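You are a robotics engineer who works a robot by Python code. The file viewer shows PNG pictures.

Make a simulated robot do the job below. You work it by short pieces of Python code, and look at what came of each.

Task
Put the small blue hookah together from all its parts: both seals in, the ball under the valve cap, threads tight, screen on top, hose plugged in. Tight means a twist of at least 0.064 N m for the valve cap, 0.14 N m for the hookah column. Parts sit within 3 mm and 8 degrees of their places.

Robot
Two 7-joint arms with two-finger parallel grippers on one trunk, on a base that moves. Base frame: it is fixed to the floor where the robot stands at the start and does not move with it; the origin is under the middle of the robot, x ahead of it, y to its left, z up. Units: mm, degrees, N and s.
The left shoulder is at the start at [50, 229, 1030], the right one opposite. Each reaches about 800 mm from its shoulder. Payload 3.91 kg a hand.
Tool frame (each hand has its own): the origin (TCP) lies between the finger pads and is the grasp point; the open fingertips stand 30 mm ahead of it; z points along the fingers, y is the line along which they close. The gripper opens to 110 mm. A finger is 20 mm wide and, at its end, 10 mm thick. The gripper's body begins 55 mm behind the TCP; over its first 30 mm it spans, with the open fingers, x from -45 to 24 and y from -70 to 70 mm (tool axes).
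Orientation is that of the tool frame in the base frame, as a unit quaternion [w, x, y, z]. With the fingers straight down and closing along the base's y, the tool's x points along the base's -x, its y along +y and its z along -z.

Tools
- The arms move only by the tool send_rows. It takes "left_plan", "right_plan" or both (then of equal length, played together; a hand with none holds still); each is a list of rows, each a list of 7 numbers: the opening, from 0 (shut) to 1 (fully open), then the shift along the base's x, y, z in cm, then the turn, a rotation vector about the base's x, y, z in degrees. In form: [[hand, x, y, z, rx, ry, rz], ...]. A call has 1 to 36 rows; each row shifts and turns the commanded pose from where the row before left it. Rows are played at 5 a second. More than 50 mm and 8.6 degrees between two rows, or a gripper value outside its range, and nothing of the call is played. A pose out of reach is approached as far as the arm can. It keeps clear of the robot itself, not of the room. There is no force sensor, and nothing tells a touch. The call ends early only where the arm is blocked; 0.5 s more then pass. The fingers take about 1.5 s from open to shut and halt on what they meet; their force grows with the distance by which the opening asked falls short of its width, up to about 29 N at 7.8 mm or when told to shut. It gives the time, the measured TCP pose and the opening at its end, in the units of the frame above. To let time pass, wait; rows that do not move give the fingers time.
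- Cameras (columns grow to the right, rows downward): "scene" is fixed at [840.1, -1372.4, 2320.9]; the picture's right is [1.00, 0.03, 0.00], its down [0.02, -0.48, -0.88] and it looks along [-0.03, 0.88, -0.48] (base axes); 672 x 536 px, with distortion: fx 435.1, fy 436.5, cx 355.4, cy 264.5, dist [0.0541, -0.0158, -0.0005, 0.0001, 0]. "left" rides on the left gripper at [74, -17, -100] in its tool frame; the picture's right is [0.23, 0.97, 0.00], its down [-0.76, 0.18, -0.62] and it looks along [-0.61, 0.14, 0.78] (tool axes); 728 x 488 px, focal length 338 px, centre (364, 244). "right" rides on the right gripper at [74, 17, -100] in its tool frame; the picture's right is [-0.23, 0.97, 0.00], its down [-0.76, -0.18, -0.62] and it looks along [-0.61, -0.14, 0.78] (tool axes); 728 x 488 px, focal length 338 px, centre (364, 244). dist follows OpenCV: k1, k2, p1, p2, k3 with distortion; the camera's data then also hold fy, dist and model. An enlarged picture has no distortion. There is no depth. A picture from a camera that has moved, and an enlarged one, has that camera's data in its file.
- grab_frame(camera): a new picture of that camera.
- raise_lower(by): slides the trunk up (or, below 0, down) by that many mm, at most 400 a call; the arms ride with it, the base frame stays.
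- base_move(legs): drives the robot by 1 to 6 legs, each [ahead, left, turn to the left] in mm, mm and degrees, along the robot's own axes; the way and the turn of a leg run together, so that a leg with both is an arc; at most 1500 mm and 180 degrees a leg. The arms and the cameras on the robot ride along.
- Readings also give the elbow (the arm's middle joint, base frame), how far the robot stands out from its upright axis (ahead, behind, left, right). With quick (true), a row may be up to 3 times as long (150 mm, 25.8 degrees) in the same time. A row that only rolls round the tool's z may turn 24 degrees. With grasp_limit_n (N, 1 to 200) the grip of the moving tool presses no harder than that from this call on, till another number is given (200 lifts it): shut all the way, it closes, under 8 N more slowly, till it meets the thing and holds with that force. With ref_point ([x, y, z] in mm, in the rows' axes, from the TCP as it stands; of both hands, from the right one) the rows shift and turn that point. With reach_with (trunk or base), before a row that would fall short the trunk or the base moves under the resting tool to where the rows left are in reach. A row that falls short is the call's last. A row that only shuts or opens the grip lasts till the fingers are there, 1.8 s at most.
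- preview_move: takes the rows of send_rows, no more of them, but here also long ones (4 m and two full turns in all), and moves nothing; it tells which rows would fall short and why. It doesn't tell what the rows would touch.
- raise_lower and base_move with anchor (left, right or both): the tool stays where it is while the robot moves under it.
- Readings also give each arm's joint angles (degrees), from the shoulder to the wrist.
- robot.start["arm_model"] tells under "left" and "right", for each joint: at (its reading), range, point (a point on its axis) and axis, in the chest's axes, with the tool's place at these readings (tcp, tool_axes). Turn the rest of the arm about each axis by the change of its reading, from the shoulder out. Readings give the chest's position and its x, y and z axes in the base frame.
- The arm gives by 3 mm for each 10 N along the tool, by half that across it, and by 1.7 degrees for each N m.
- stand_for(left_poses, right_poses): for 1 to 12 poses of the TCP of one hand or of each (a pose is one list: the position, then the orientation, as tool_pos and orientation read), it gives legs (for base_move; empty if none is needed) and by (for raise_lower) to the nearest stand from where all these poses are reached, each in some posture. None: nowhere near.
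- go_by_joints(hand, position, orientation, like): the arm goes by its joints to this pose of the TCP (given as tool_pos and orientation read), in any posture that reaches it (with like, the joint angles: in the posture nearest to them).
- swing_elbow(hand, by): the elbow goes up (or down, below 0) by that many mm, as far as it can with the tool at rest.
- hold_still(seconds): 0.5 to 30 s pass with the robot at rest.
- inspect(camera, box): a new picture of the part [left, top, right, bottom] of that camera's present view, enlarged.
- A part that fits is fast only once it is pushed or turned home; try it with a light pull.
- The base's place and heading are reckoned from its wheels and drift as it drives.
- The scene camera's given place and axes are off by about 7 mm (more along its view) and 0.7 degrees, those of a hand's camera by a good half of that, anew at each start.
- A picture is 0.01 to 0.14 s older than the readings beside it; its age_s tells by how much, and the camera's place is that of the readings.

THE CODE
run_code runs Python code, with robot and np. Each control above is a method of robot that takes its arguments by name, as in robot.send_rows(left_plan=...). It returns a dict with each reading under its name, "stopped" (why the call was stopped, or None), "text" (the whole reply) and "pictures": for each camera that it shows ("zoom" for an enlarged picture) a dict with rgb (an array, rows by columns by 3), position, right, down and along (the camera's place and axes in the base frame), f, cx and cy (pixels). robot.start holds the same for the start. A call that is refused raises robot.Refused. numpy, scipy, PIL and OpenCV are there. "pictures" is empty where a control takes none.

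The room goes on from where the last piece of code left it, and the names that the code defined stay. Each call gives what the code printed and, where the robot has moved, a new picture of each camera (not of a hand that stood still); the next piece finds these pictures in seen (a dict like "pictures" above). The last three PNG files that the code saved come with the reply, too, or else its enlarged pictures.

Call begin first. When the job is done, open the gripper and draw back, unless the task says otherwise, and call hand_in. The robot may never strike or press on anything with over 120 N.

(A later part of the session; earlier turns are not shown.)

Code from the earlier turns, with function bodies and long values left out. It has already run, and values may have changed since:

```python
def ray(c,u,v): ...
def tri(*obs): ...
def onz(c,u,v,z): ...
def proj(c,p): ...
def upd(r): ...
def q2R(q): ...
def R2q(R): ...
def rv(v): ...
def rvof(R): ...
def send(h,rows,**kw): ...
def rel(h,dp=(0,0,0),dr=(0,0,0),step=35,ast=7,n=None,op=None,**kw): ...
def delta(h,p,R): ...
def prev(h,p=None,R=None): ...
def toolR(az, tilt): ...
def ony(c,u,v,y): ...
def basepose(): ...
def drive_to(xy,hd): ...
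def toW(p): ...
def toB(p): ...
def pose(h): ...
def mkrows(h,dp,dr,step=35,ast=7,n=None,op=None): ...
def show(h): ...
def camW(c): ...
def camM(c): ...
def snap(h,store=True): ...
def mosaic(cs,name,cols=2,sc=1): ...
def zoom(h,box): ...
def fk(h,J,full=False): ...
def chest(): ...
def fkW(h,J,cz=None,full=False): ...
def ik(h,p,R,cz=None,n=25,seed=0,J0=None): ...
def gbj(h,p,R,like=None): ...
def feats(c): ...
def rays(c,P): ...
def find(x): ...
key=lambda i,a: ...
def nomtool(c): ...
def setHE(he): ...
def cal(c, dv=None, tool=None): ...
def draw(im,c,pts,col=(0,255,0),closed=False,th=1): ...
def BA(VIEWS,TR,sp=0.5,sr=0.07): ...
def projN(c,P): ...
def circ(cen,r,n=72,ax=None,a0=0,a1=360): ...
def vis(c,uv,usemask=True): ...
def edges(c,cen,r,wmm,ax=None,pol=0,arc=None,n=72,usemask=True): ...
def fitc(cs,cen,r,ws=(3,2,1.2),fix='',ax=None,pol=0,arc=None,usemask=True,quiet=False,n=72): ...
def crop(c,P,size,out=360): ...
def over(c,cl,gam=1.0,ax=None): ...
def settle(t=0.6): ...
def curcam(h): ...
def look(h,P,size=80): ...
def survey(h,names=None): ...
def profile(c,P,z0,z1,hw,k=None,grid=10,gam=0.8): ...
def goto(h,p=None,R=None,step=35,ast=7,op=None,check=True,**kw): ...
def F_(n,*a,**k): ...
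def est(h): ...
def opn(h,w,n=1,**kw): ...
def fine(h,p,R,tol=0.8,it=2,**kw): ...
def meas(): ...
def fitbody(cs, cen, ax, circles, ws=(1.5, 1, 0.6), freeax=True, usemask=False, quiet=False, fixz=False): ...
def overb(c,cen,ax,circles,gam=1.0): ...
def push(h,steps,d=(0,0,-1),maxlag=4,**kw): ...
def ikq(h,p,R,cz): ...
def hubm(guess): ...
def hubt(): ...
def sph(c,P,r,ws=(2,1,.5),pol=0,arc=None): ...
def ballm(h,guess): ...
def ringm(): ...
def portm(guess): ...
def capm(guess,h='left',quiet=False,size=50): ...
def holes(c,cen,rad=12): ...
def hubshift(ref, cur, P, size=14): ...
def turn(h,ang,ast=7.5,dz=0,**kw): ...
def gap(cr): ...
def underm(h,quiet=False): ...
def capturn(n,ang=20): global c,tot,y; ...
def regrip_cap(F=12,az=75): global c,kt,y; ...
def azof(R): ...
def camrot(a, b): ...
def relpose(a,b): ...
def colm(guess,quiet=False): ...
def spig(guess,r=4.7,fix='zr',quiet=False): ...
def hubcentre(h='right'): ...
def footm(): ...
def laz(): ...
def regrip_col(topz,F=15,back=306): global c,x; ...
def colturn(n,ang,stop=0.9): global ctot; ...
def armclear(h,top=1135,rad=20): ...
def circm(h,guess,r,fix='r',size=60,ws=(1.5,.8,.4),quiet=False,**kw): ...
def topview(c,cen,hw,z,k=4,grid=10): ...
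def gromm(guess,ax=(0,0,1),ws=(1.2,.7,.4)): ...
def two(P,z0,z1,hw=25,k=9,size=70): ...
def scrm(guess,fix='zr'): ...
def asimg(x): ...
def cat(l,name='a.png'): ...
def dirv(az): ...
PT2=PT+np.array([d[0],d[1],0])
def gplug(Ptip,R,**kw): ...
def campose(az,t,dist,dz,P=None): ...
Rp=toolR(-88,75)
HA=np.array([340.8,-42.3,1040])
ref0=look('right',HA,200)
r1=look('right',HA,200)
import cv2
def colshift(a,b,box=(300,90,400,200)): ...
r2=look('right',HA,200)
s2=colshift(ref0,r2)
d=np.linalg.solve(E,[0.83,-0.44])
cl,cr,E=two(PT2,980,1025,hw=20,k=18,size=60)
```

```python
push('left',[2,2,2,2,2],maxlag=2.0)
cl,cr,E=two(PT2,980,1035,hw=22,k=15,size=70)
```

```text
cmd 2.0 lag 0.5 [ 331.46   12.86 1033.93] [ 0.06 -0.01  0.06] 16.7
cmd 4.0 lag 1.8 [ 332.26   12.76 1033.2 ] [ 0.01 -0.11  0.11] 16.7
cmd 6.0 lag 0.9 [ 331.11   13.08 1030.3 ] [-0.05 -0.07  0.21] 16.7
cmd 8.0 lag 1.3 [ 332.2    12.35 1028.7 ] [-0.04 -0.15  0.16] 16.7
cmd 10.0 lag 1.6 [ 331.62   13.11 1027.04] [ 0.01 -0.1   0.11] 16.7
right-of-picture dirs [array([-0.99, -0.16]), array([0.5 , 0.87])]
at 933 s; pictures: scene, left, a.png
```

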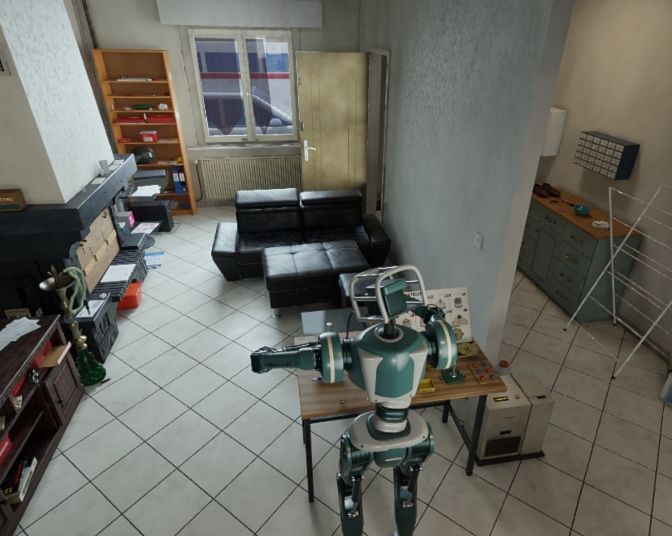

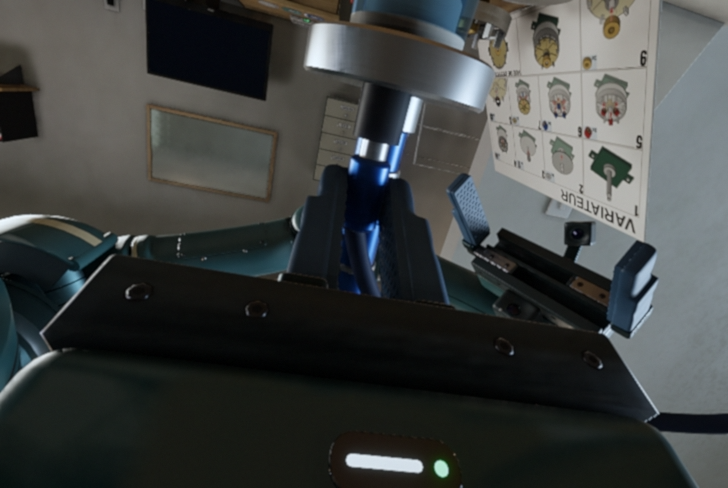

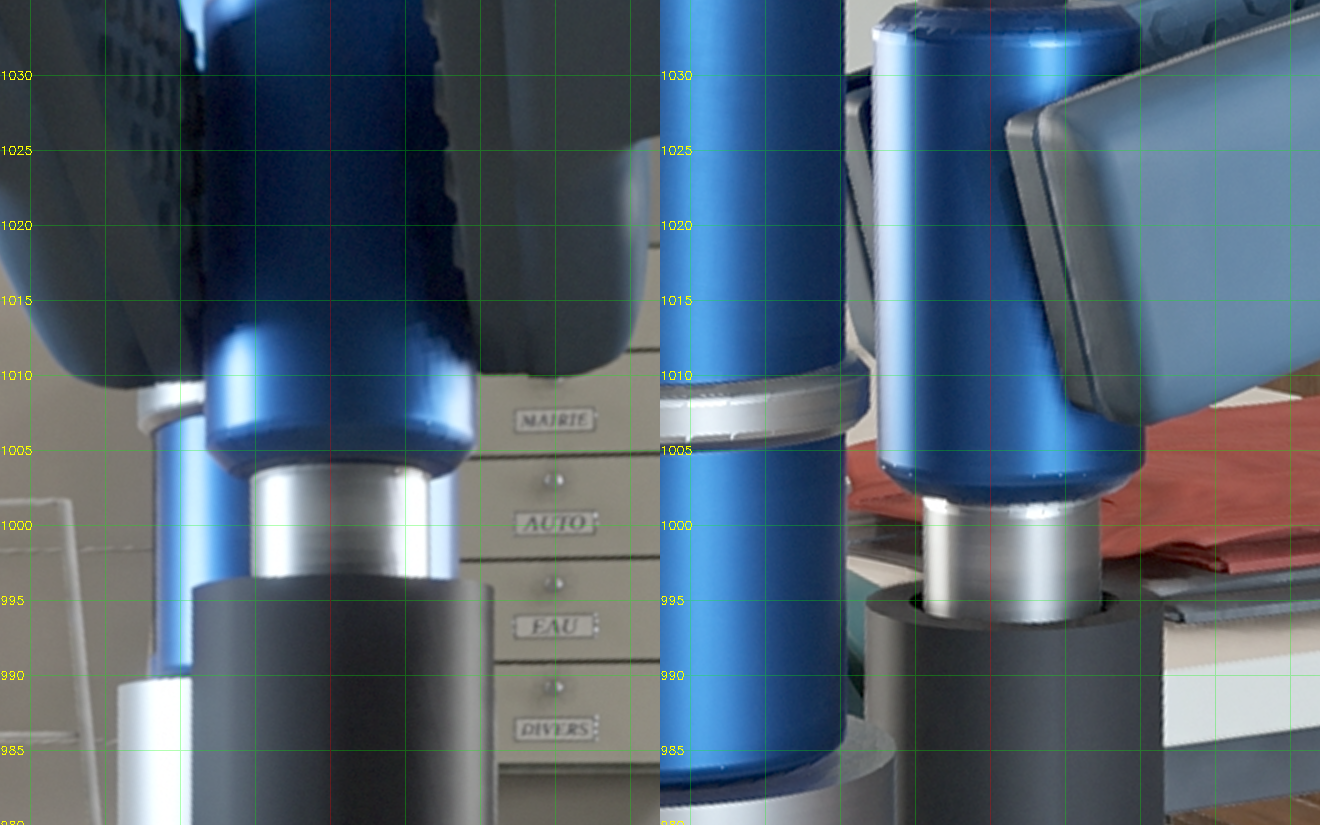

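```python
push('left',[2,2,2,1.5],maxlag=2.2)
print(colshift(ref0,look('right',HA,200)))
cl,cr,E=two(PT2,980,1035,hw=22,k=15,size=70)
```

```text
cmd 2.0 lag -0.1 [ 331.98   13.2  1024.98] [-0.16 -0.13  0.04] 16.7
cmd 4.0 lag 0.9 [ 332.59   13.45 1023.95] [-0.28 -0.17  0.01] 16.7
cmd 6.0 lag 2.3 [ 332.04   11.59 1023.34] [-0.43 -0.09  0.01] 16.7
[-0.57  0.08]
right-of-picture dirs [array([-0.99, -0.16]), array([0.5 , 0.87])]
at 935 s; pictures: scene, a.png
```

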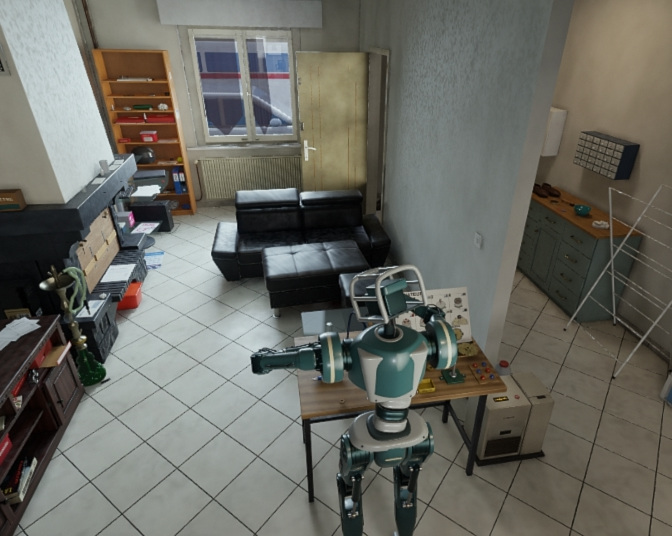

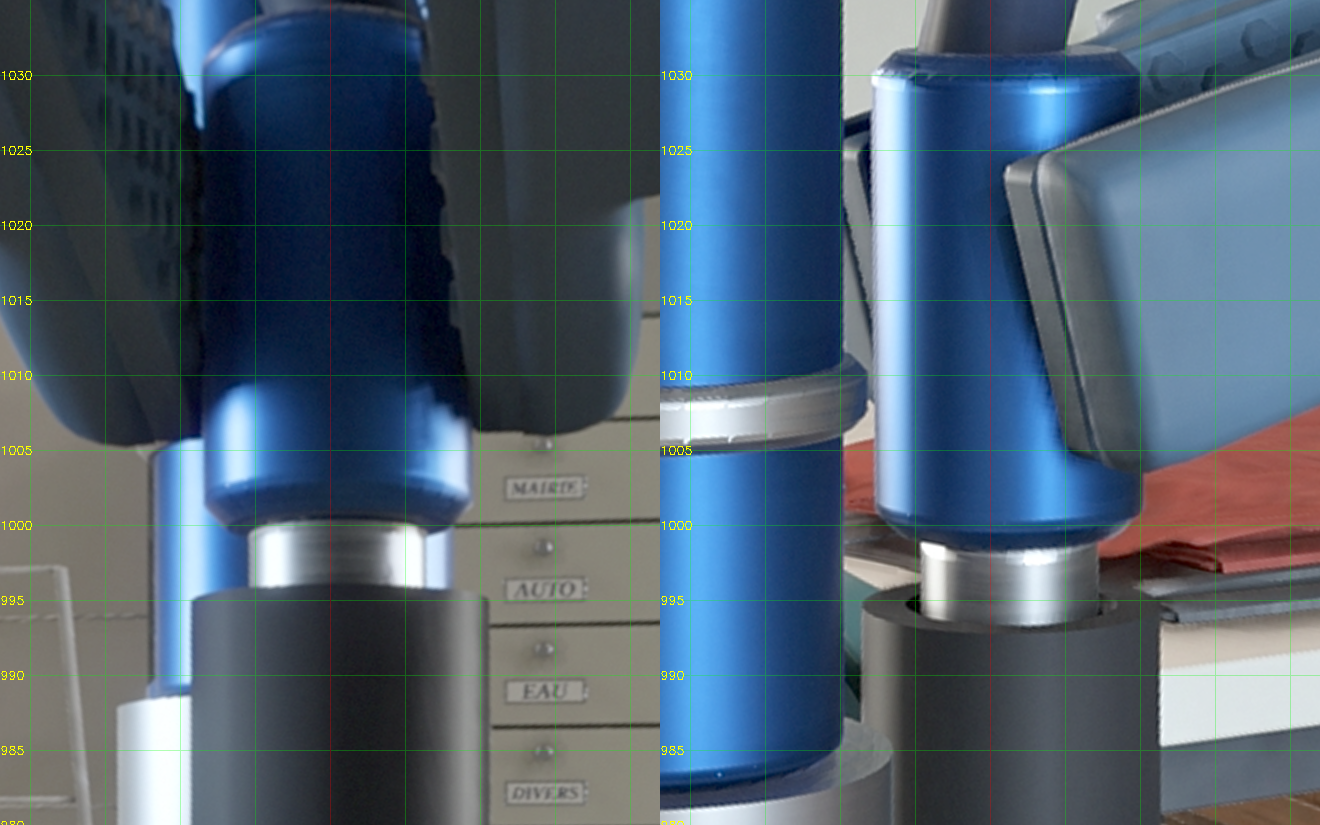

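```python
push('left',[1.5,1.5],maxlag=3.0)
print(colshift(ref0,look('right',HA,200)))
cl,cr,E=two(PT2,980,1035,hw=22,k=15,size=70)
```

```text
cmd 1.5 lag 0.2 [ 332.13   13.39 1022.05] [-0.13 -0.13 -0.04] 16.7
cmd 3.0 lag 1.4 [ 332.11   13.35 1021.73] [-0.16 -0.15 -0.04] 16.7
[-0.65  0.11]
right-of-picture dirs [array([-0.99, -0.15]), array([0.5 , 0.87])]
at 935 s; pictures: scene, a.png
```

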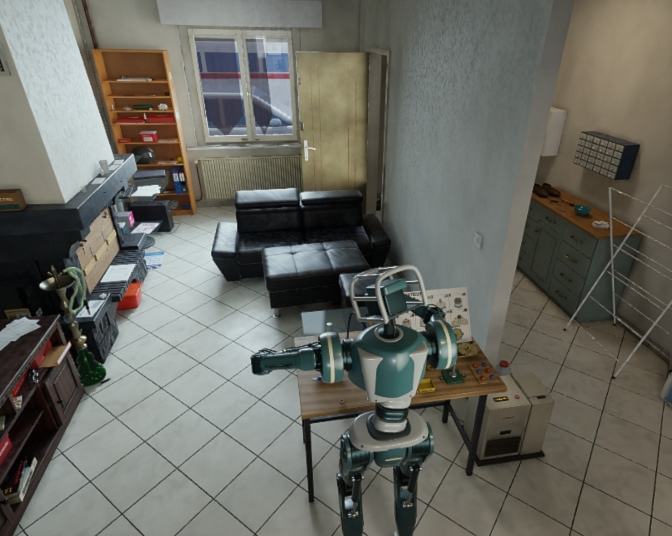

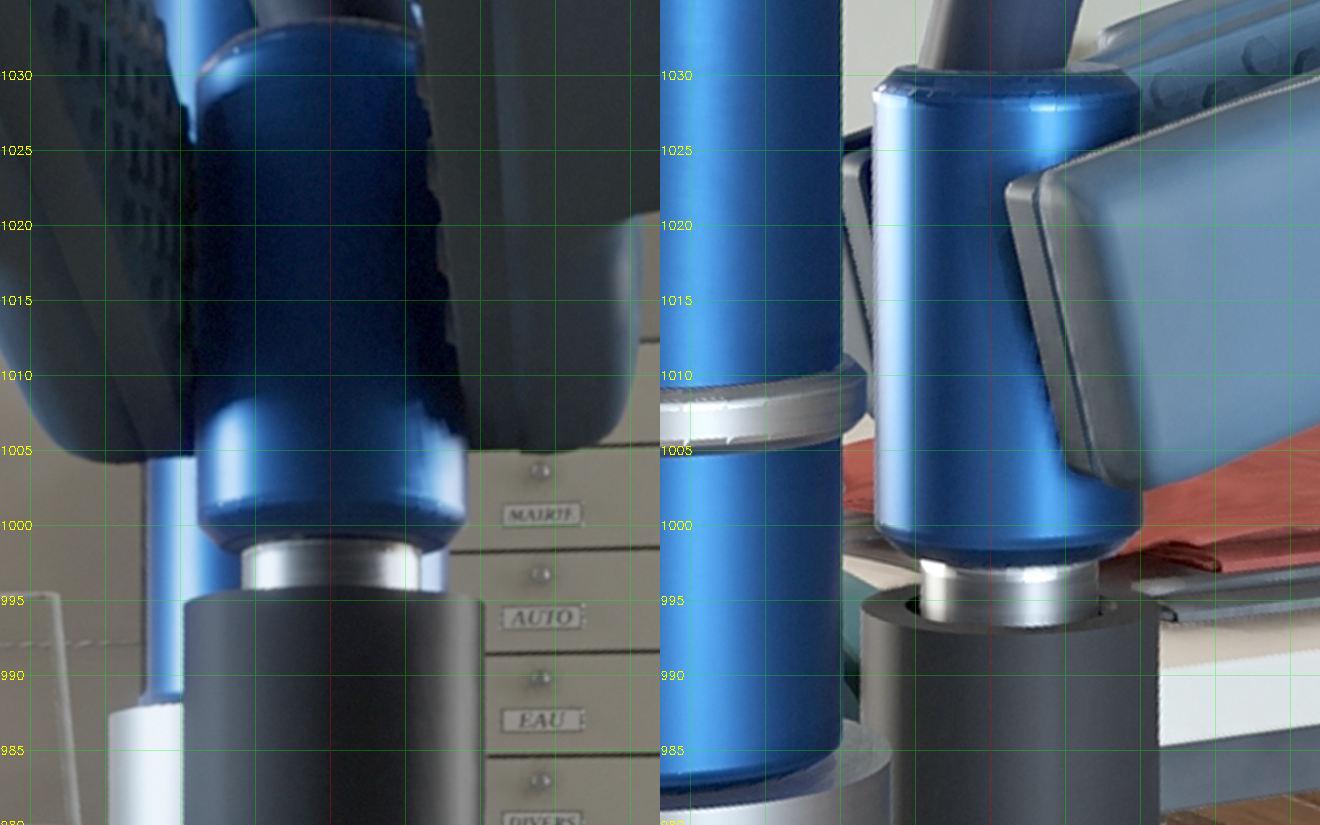

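```python
push('left',[1.5,1.5],maxlag=3.0)
print(colshift(ref0,look('right',HA,200)))
cl,cr,E=two(PT2,980,1035,hw=22,k=15,size=70)
```

```text
cmd 1.5 lag -0.4 [ 331.9    12.85 1019.83] [ 0.2   0.01 -0.02] 16.7
cmd 3.0 lag -0.0 [ 332.24   13.13 1018.69] [0.02 0.06 0.05] 16.7
[-0.64  0.11]
right-of-picture dirs [array([-0.99, -0.15]), array([0.5 , 0.87])]
at 936 s; pictures: scene, left, a.png
```

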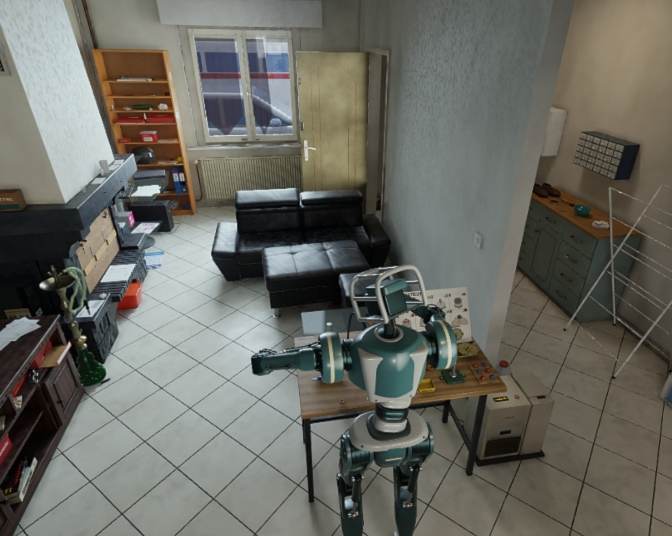

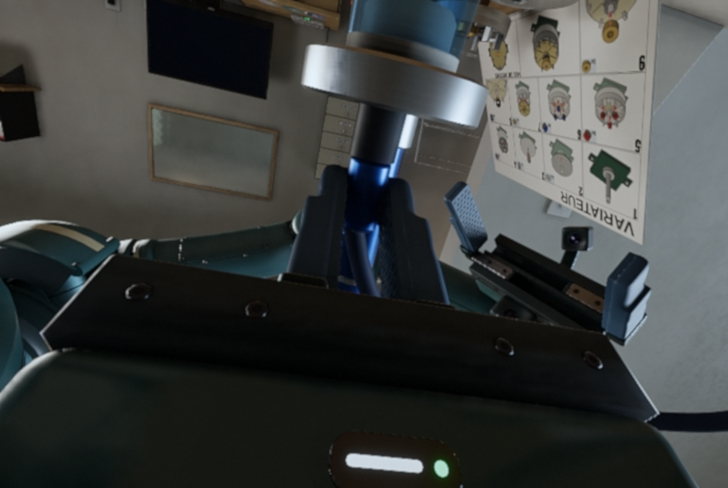

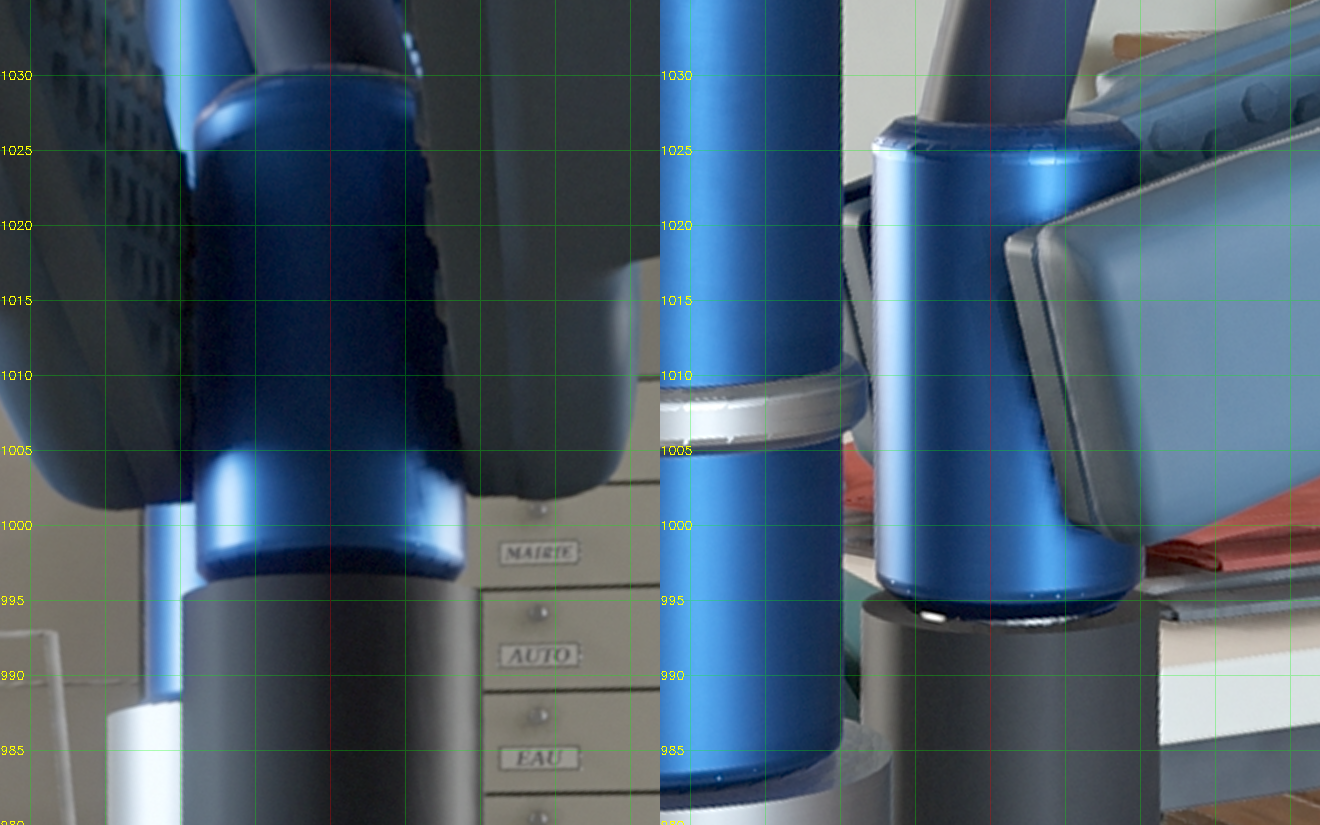

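```python
push('left',[1.2,1.2],maxlag=3.0)
print(colshift(ref0,look('right',HA,200)))
cl,cr,E=two(PT2,980,1035,hw=22,k=15,size=70)
```

```text
cmd 1.2 lag 1.9 [ 332.08   13.51 1019.36] [-0.19 -0.14  0.04] 16.7
cmd 2.4 lag 3.0 [ 331.98   13.41 1019.25] [-0.23 -0.15 -0.03] 16.7
[-1.25 -1.08]
right-of-picture dirs [array([-0.99, -0.15]), array([0.5 , 0.87])]
at 937 s; pictures: scene, a.png
```

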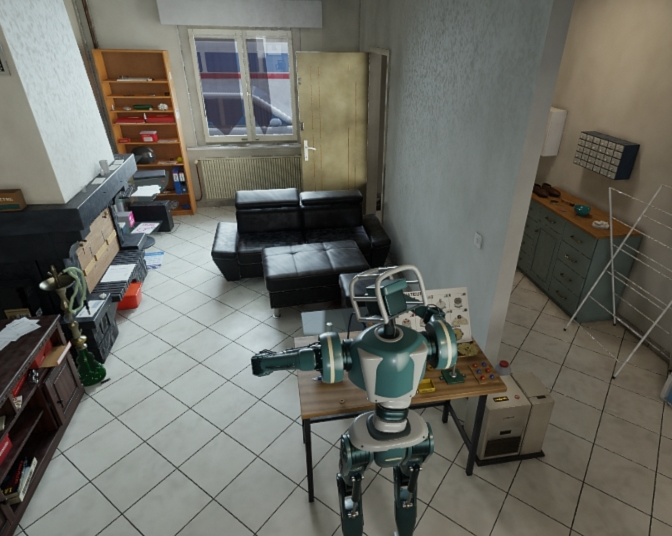

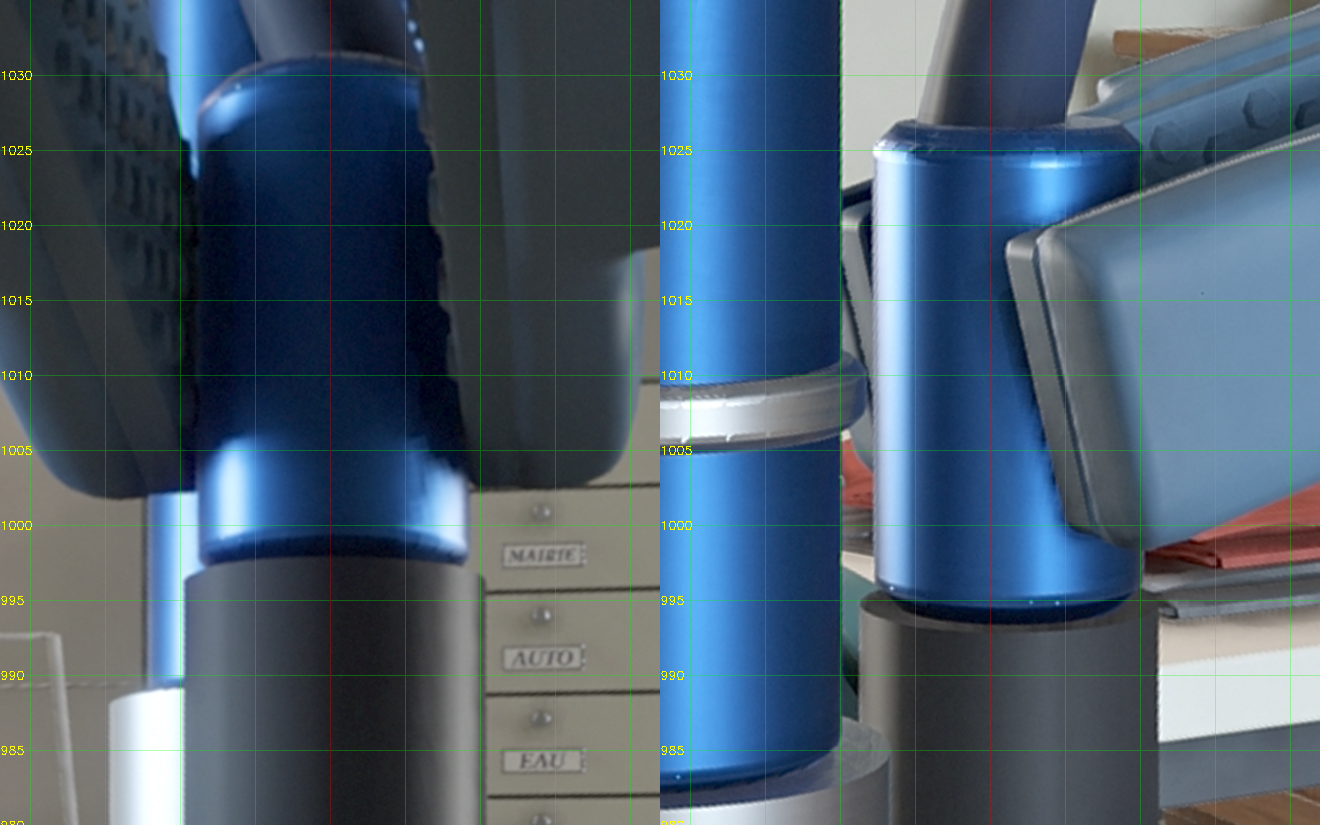

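```python
push('left',[3,2,1.5,1.5],d=(0,0,1),maxlag=99)
print(colshift(ref0,look('right',HA,200)))
cl,cr,E=two(PT2,980,1035,hw=22,k=15,size=70)
```

```text
cmd 3.0 lag 2.8 [ 331.99   13.35 1019.4 ] [ 0.06 -0.05  0.04] 16.7
cmd 5.0 lag 5.0 [ 332.18   12.35 1019.21] [0.43 0.07 0.05] 16.7
cmd 6.5 lag 6.6 [ 332.13   12.35 1019.17] [0.56 0.14 0.01] 16.7
cmd 8.0 lag 7.9 [ 332.25   12.76 1019.33] [0.63 0.26 0.1 ] 16.7
[-2.36 -2.02]
right-of-picture dirs [array([-0.99, -0.16]), array([0.5 , 0.87])]
at 939 s; pictures: scene, a.png
```

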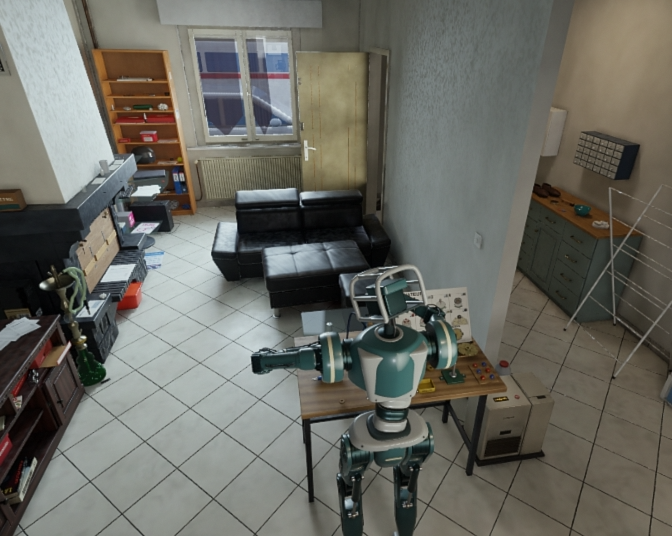

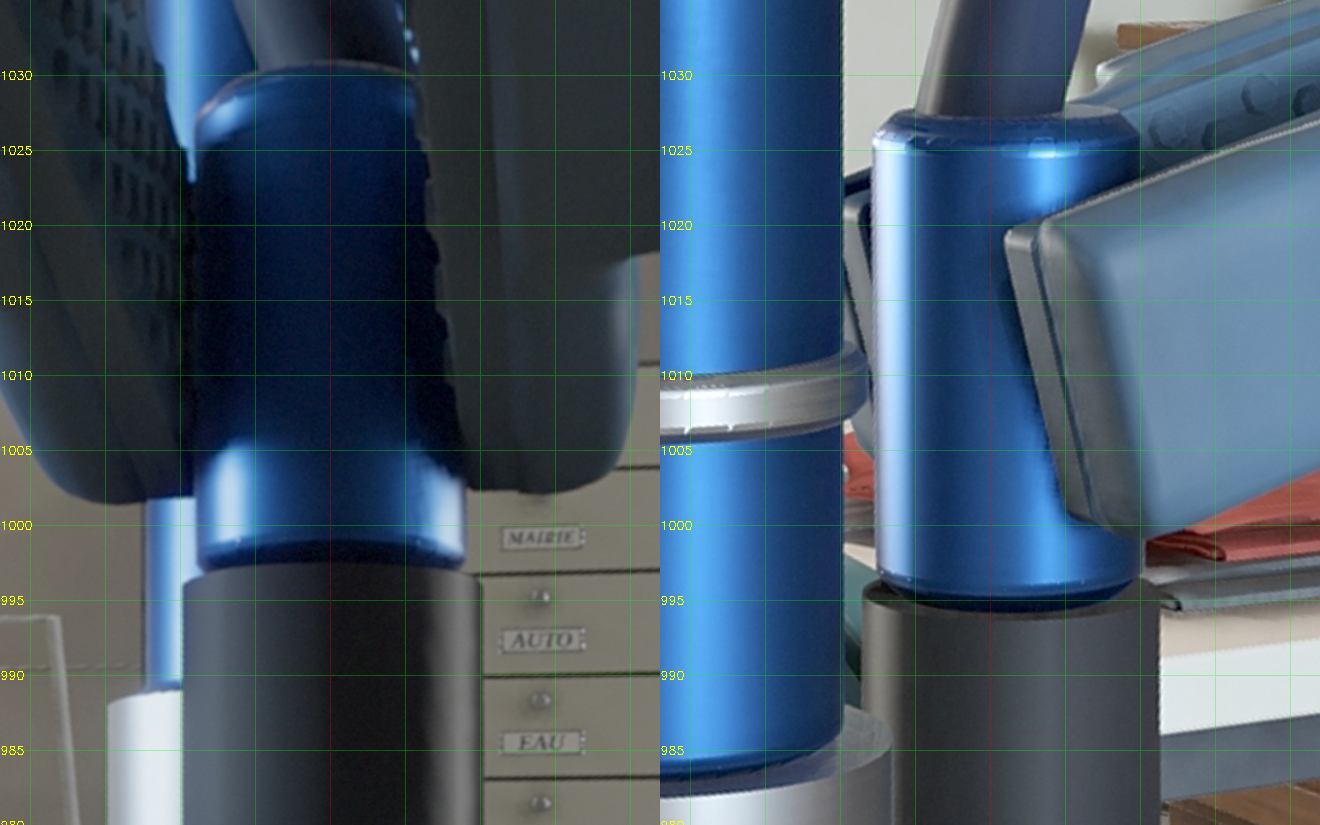

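```python
push('left',[1.2],d=(0,0,1),maxlag=99)
g1=look('right',PT2+np.array([0,0,12]),70)
push('left',[2.4],maxlag=99)
opn('left',36); settle(1.2); show('left')
g2=look('right',PT2+np.array([0,0,12]),70)
cat([profile(g1,PT2,980,1035,22,k=15,grid=5),profile(g2,PT2,980,1035,22,k=15,grid=5)])
```

```text
cmd 1.2 lag 0.6 [ 331.46   12.43 1019.95] [ 0.39  0.18 -0.  ] 16.7
cmd 2.4 lag 1.9 [ 331.41   12.81 1019.41] [-0.1  -0.03 -0.07] 16.7
left [ 331.95   12.86 1019.6 ] z [0.038, -0.965, -0.261] y [0.999, 0.04, -0.003] w 35.5 J [52.7, 53.5, -86.3, 121.0, 130.9, -17.9, -77.6] elb [ 206.  462. 1138.] chest z 1256.8
at 943 s; pictures: scene, left, a.png
```

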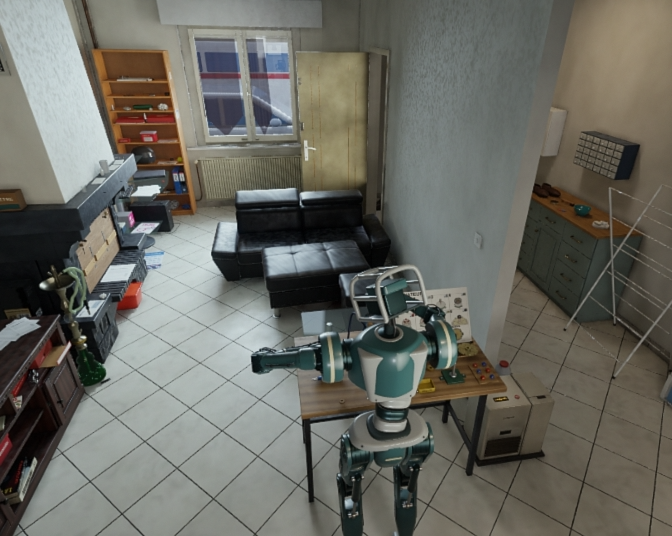

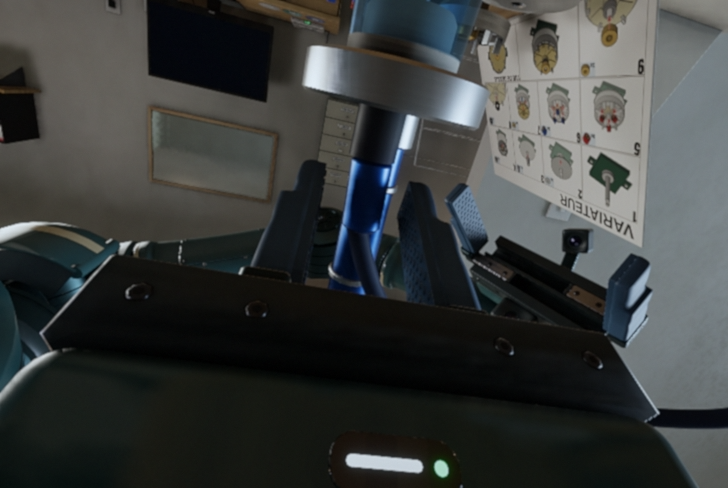

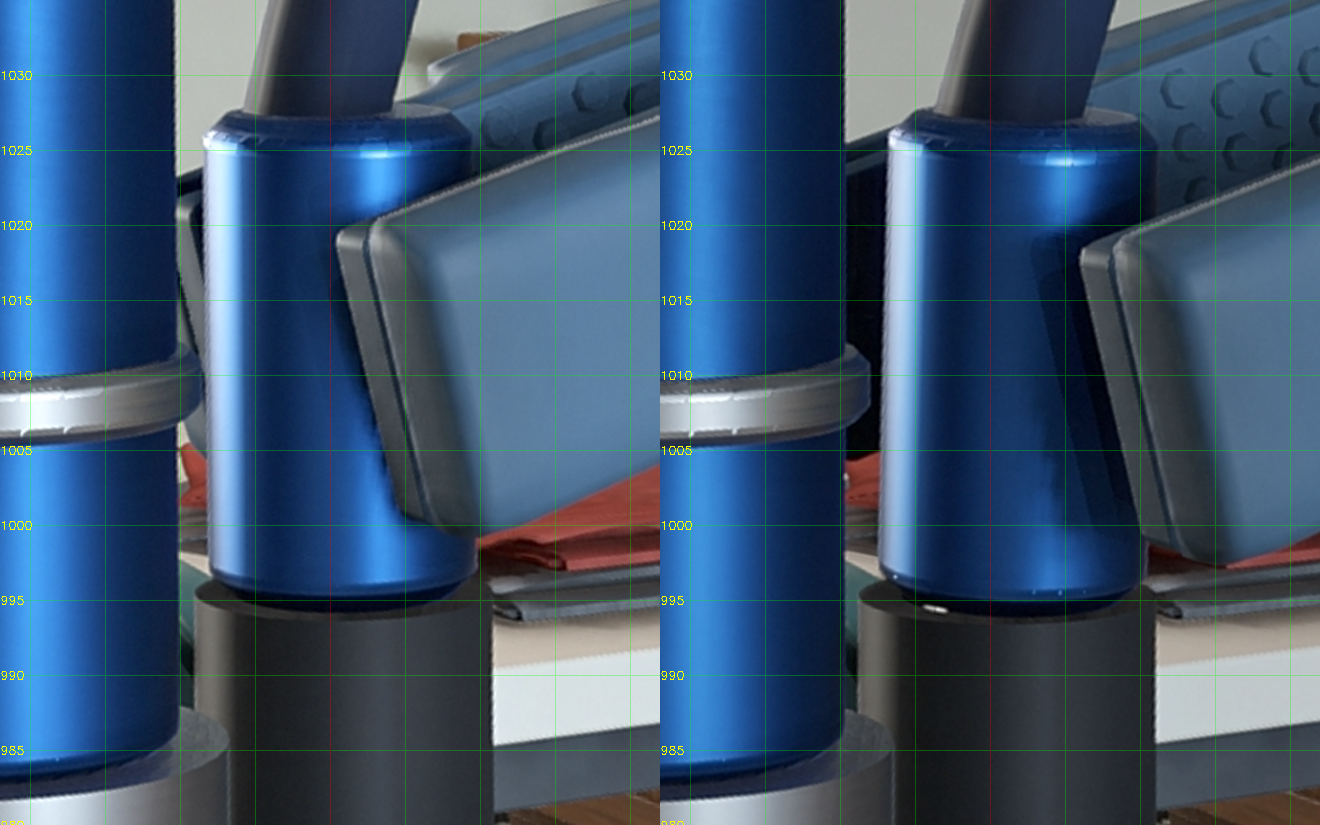

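```python
rel('left',(-1,30,0),step=10); rel('left',(0,70,10),step=20); settle(1.0); show('left')
g3=look('right',PT2+np.array([0,0,12]),70)
gl=look('left',np.array([340.8,-42.3,1020]),230)
cat([profile(g3,PT2,980,1035,22,k=12,grid=5),profile(gl,np.array([340.8,-42.3,1020]),920,1130,100,k=3.2,grid=20)])
```

```text
left [ 331.47  113.24 1028.8 ] z [0.039, -0.964, -0.263] y [0.999, 0.041, -0.004] w 35.5 J [40.5, 69.7, -71.1, 120.9, 146.5, -34.2, -94.7] elb [ 137.  509. 1167.] chest z 1256.4
at 946 s; pictures: scene, left, a.png
```

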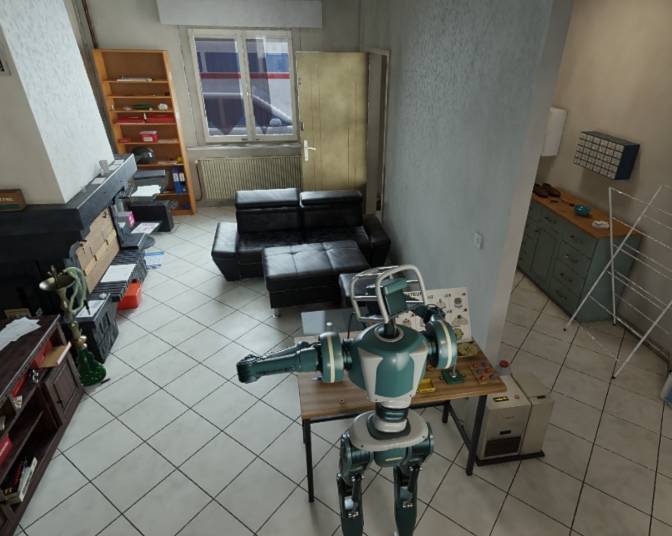

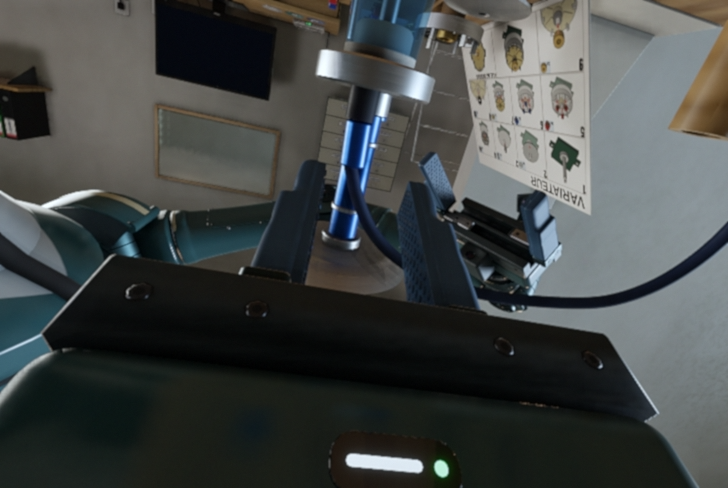

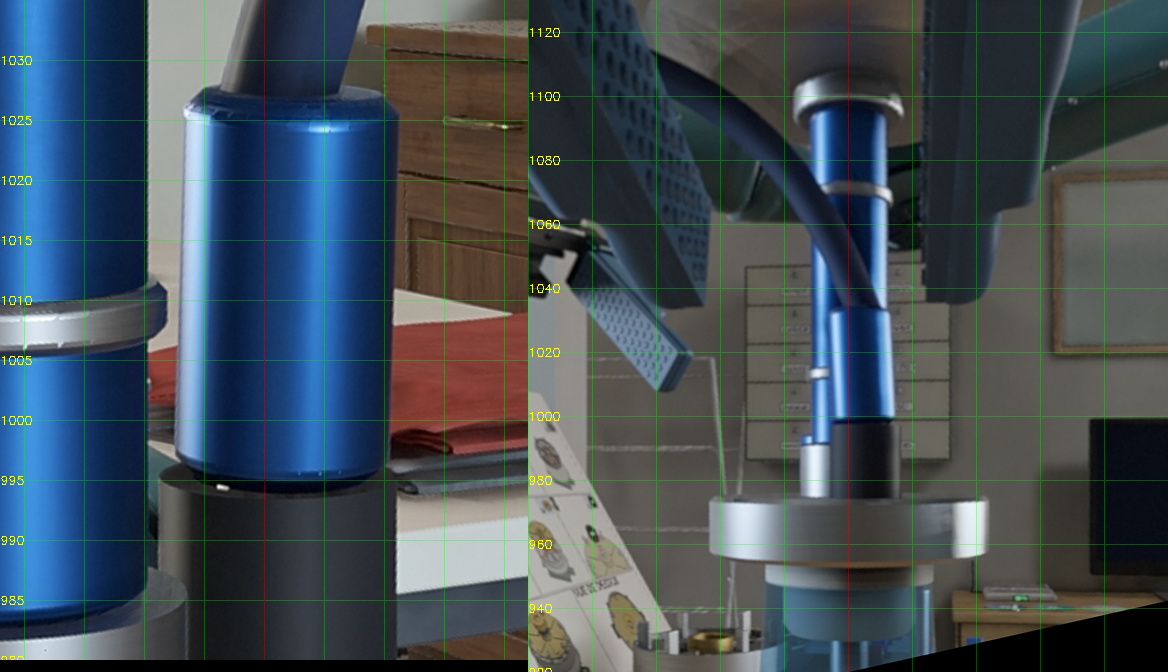

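```python
goto('right',np.array([500,-130,1070.]),toolR(130,50))
AX=np.array([340.8,-42.3,1100.])
p,R=campose(115,58,300,55,P=AX); print(p, ikq('right',p,R,1257))
goto('right',p,R); settle(0.8); show('right')
f1=look('right',AX+np.array([0,0,30]),230)
f2=look('right',np.array([340.8,-42.3,1000.]),180)
cat([profile(f1,AX,1050,1215,75,k=5,grid=10),profile(f2,AX,930,1095,75,k=5,grid=10)])
```

```text
[ 430.58 -194.61 1164.76] (21, [68.0, 53.0, -56.0, 89.0, 134.0, -94.0, -74.0], [237.0, -470.0, 1192.0])
right [ 430.14 -194.31 1161.9 ] z [-0.359, 0.766, -0.533] y [-0.907, -0.422, 0.005] w 109.9 J [68.1, 53.4, -56.9, 88.9, 134.0, -93.7, -74.8] elb [ 238. -471. 1190.] chest z 1256.4
at 950 s; pictures: scene, right, a.png
```

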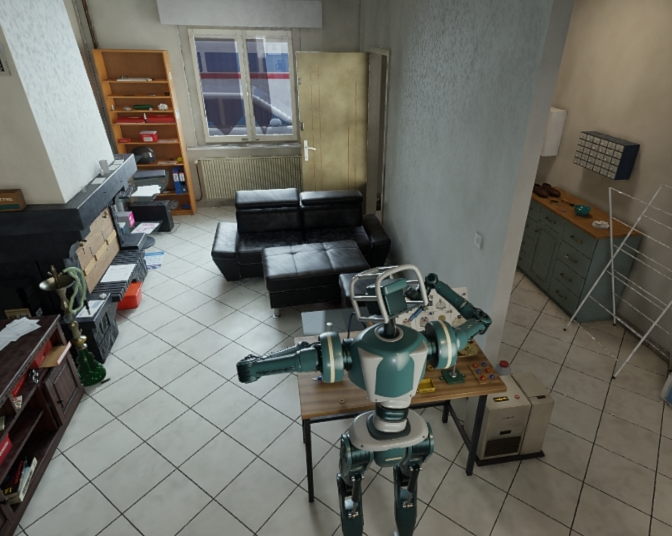

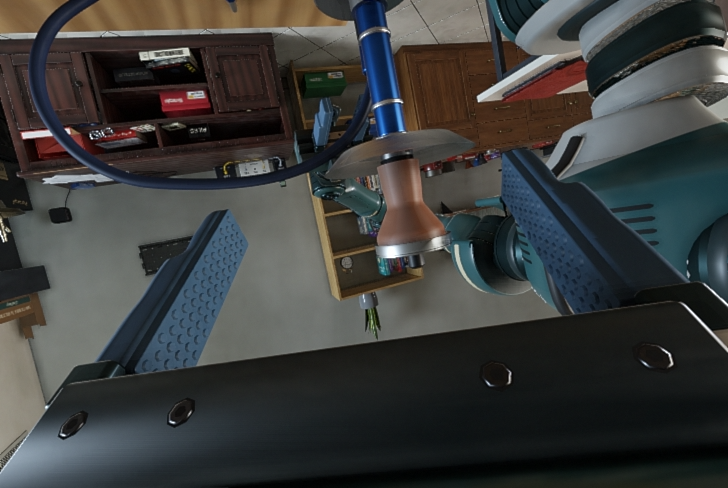

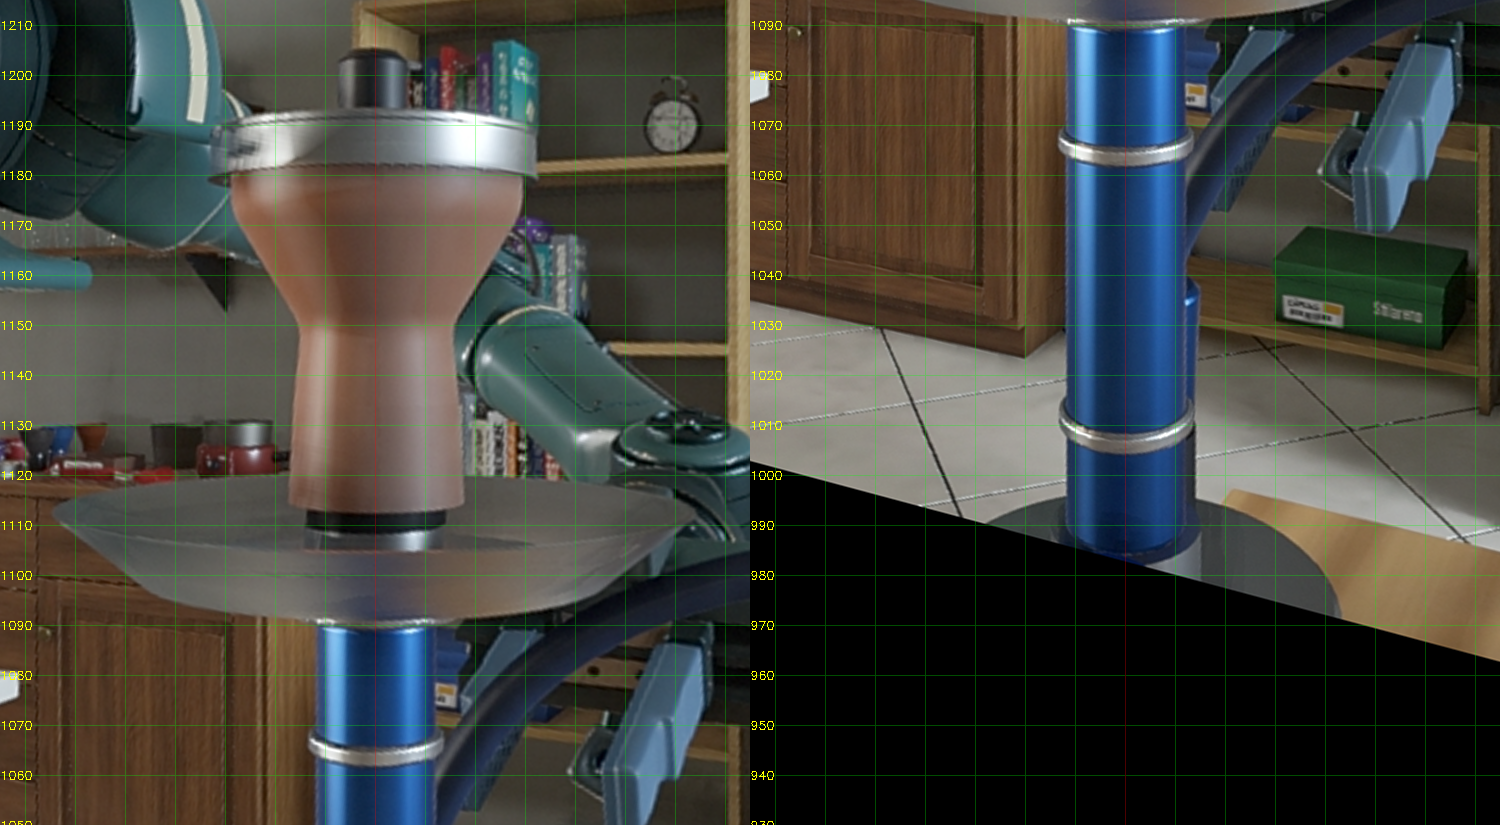

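```python
rel('left',(0,55,25),step=20); opn('left',110); show('left')
goto('right',np.array([450,-230,1120.]),toolR(110,28)); settle(0.8); show('right')
c=snap('right',False)
f3=look('right',np.array([340.8,-42.3,920.]),330)
cat([c['rgb'][::-1,::-1],f3['rgb'][::-1,::-1]])
```

```text
left [ 330.65  166.38 1054.6 ] z [0.04, -0.964, -0.263] y [0.999, 0.043, -0.002] w 110.1 J [38.3, 79.0, -65.1, 120.3, 154.8, -43.4, -99.5] elb [ 101.  526. 1202.] chest z 1256.4
right [ 450.31 -229.92 1122.  ] z [-0.16, 0.444, -0.881] y [-0.939, -0.345, -0.003] w 109.9 J [74.4, 54.9, -62.7, 95.2, 109.2, -95.3, -68.1] elb [ 237. -474. 1214.] chest z 1256.4
at 954 s; pictures: scene, right, left, a.png
```

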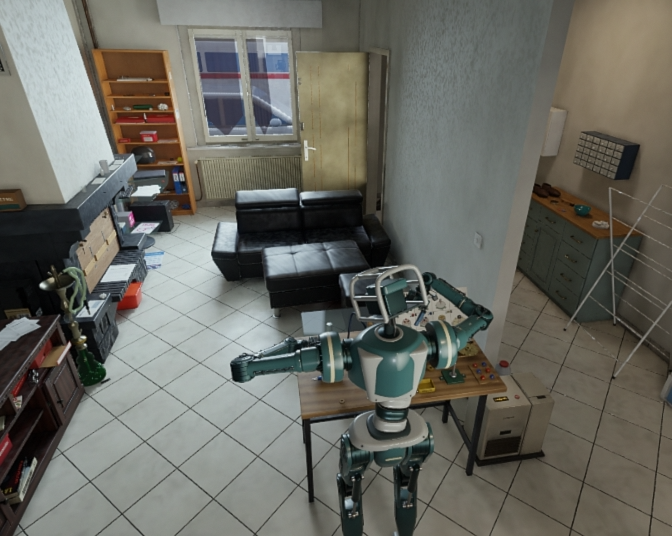

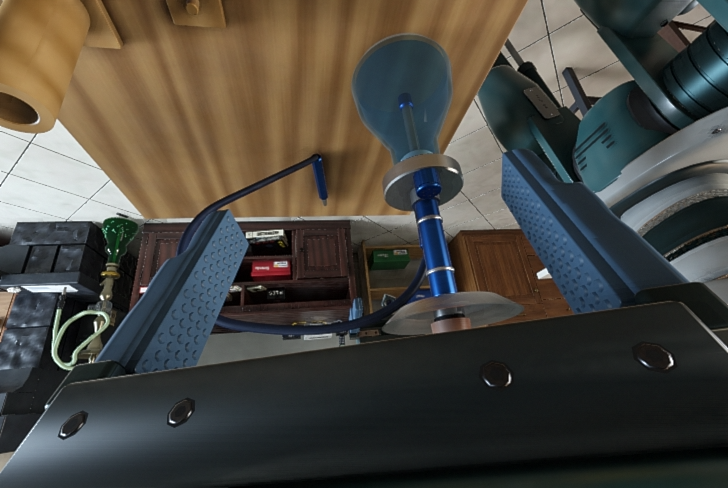

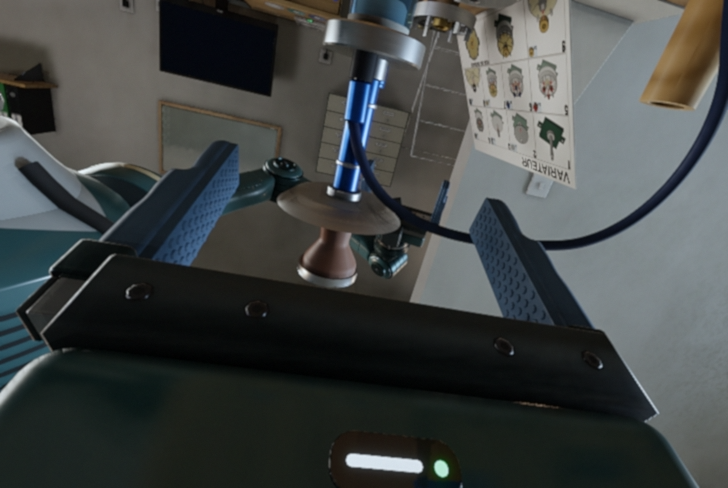

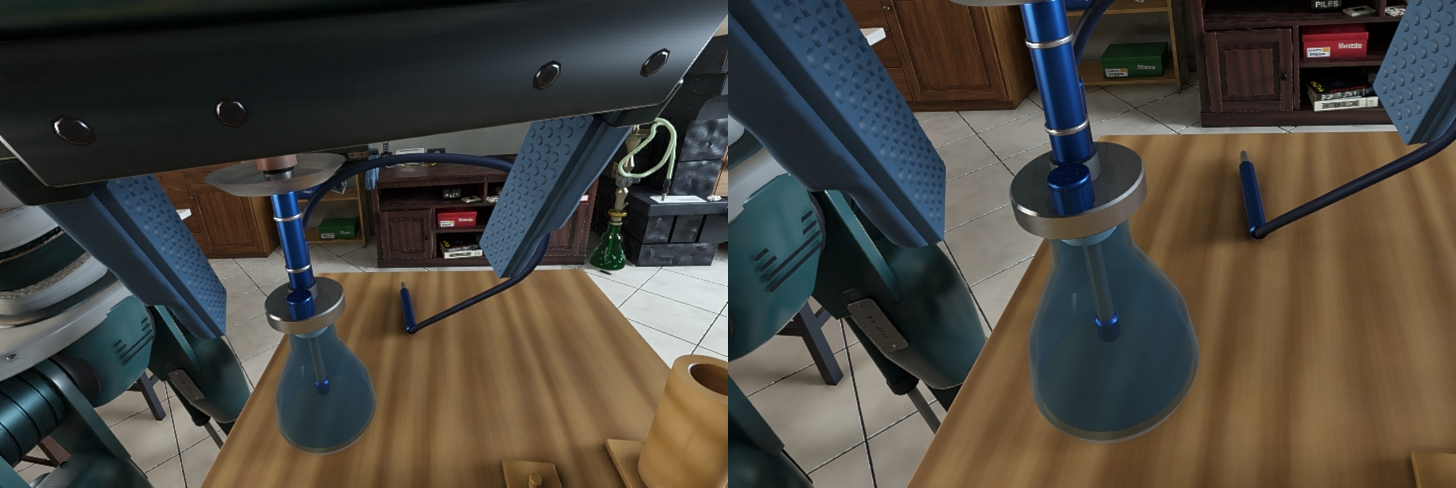

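```python
for p,R in [((330,200,1060),toolR(-85,25)),((340,230,1040),toolR(-85,20)),((350,260,1020),toolR(-90,15))]:
    print(p,ikq('left',np.array(p,float),R,1256))
c0=snap('right',False)
for nm,uv in [('rear',(319,157)),('tip',(325,204))]:
    print(nm,onz(c0,uv[0],uv[1],809))
m1=look('right',np.array([400,170,810.]),300)
settle(10)
m2=look('right',np.array([400,170,810.]),300)
df=np.abs(m1['rgb'].astype(int)-m2['rgb'].astype(int)).max(2); print(df.mean(),(df>40).sum())
cat([m1['rgb'][::-1,::-1],m2['rgb'][::-1,::-1]])
```

```text
(330, 200, 1060) (11, [66.0, 74.0, -69.0, 133.0, 96.0, -71.0, -30.0], [142.0, 520.0, 1221.0])
(340, 230, 1040) (15, [65.0, 76.0, -71.0, 129.0, 93.0, -73.0, -34.0], [137.0, 522.0, 1222.0])
(350, 260, 1020) (19, [66.0, 75.0, -74.0, 125.0, 91.0, -76.0, -43.0], [138.0, 522.0, 1222.0])
rear [442.3  116.13 809.  ]
tip [425.58 266.99 809.  ]
4.005376283552513 11
at 964 s; pictures: scene, a.png
```

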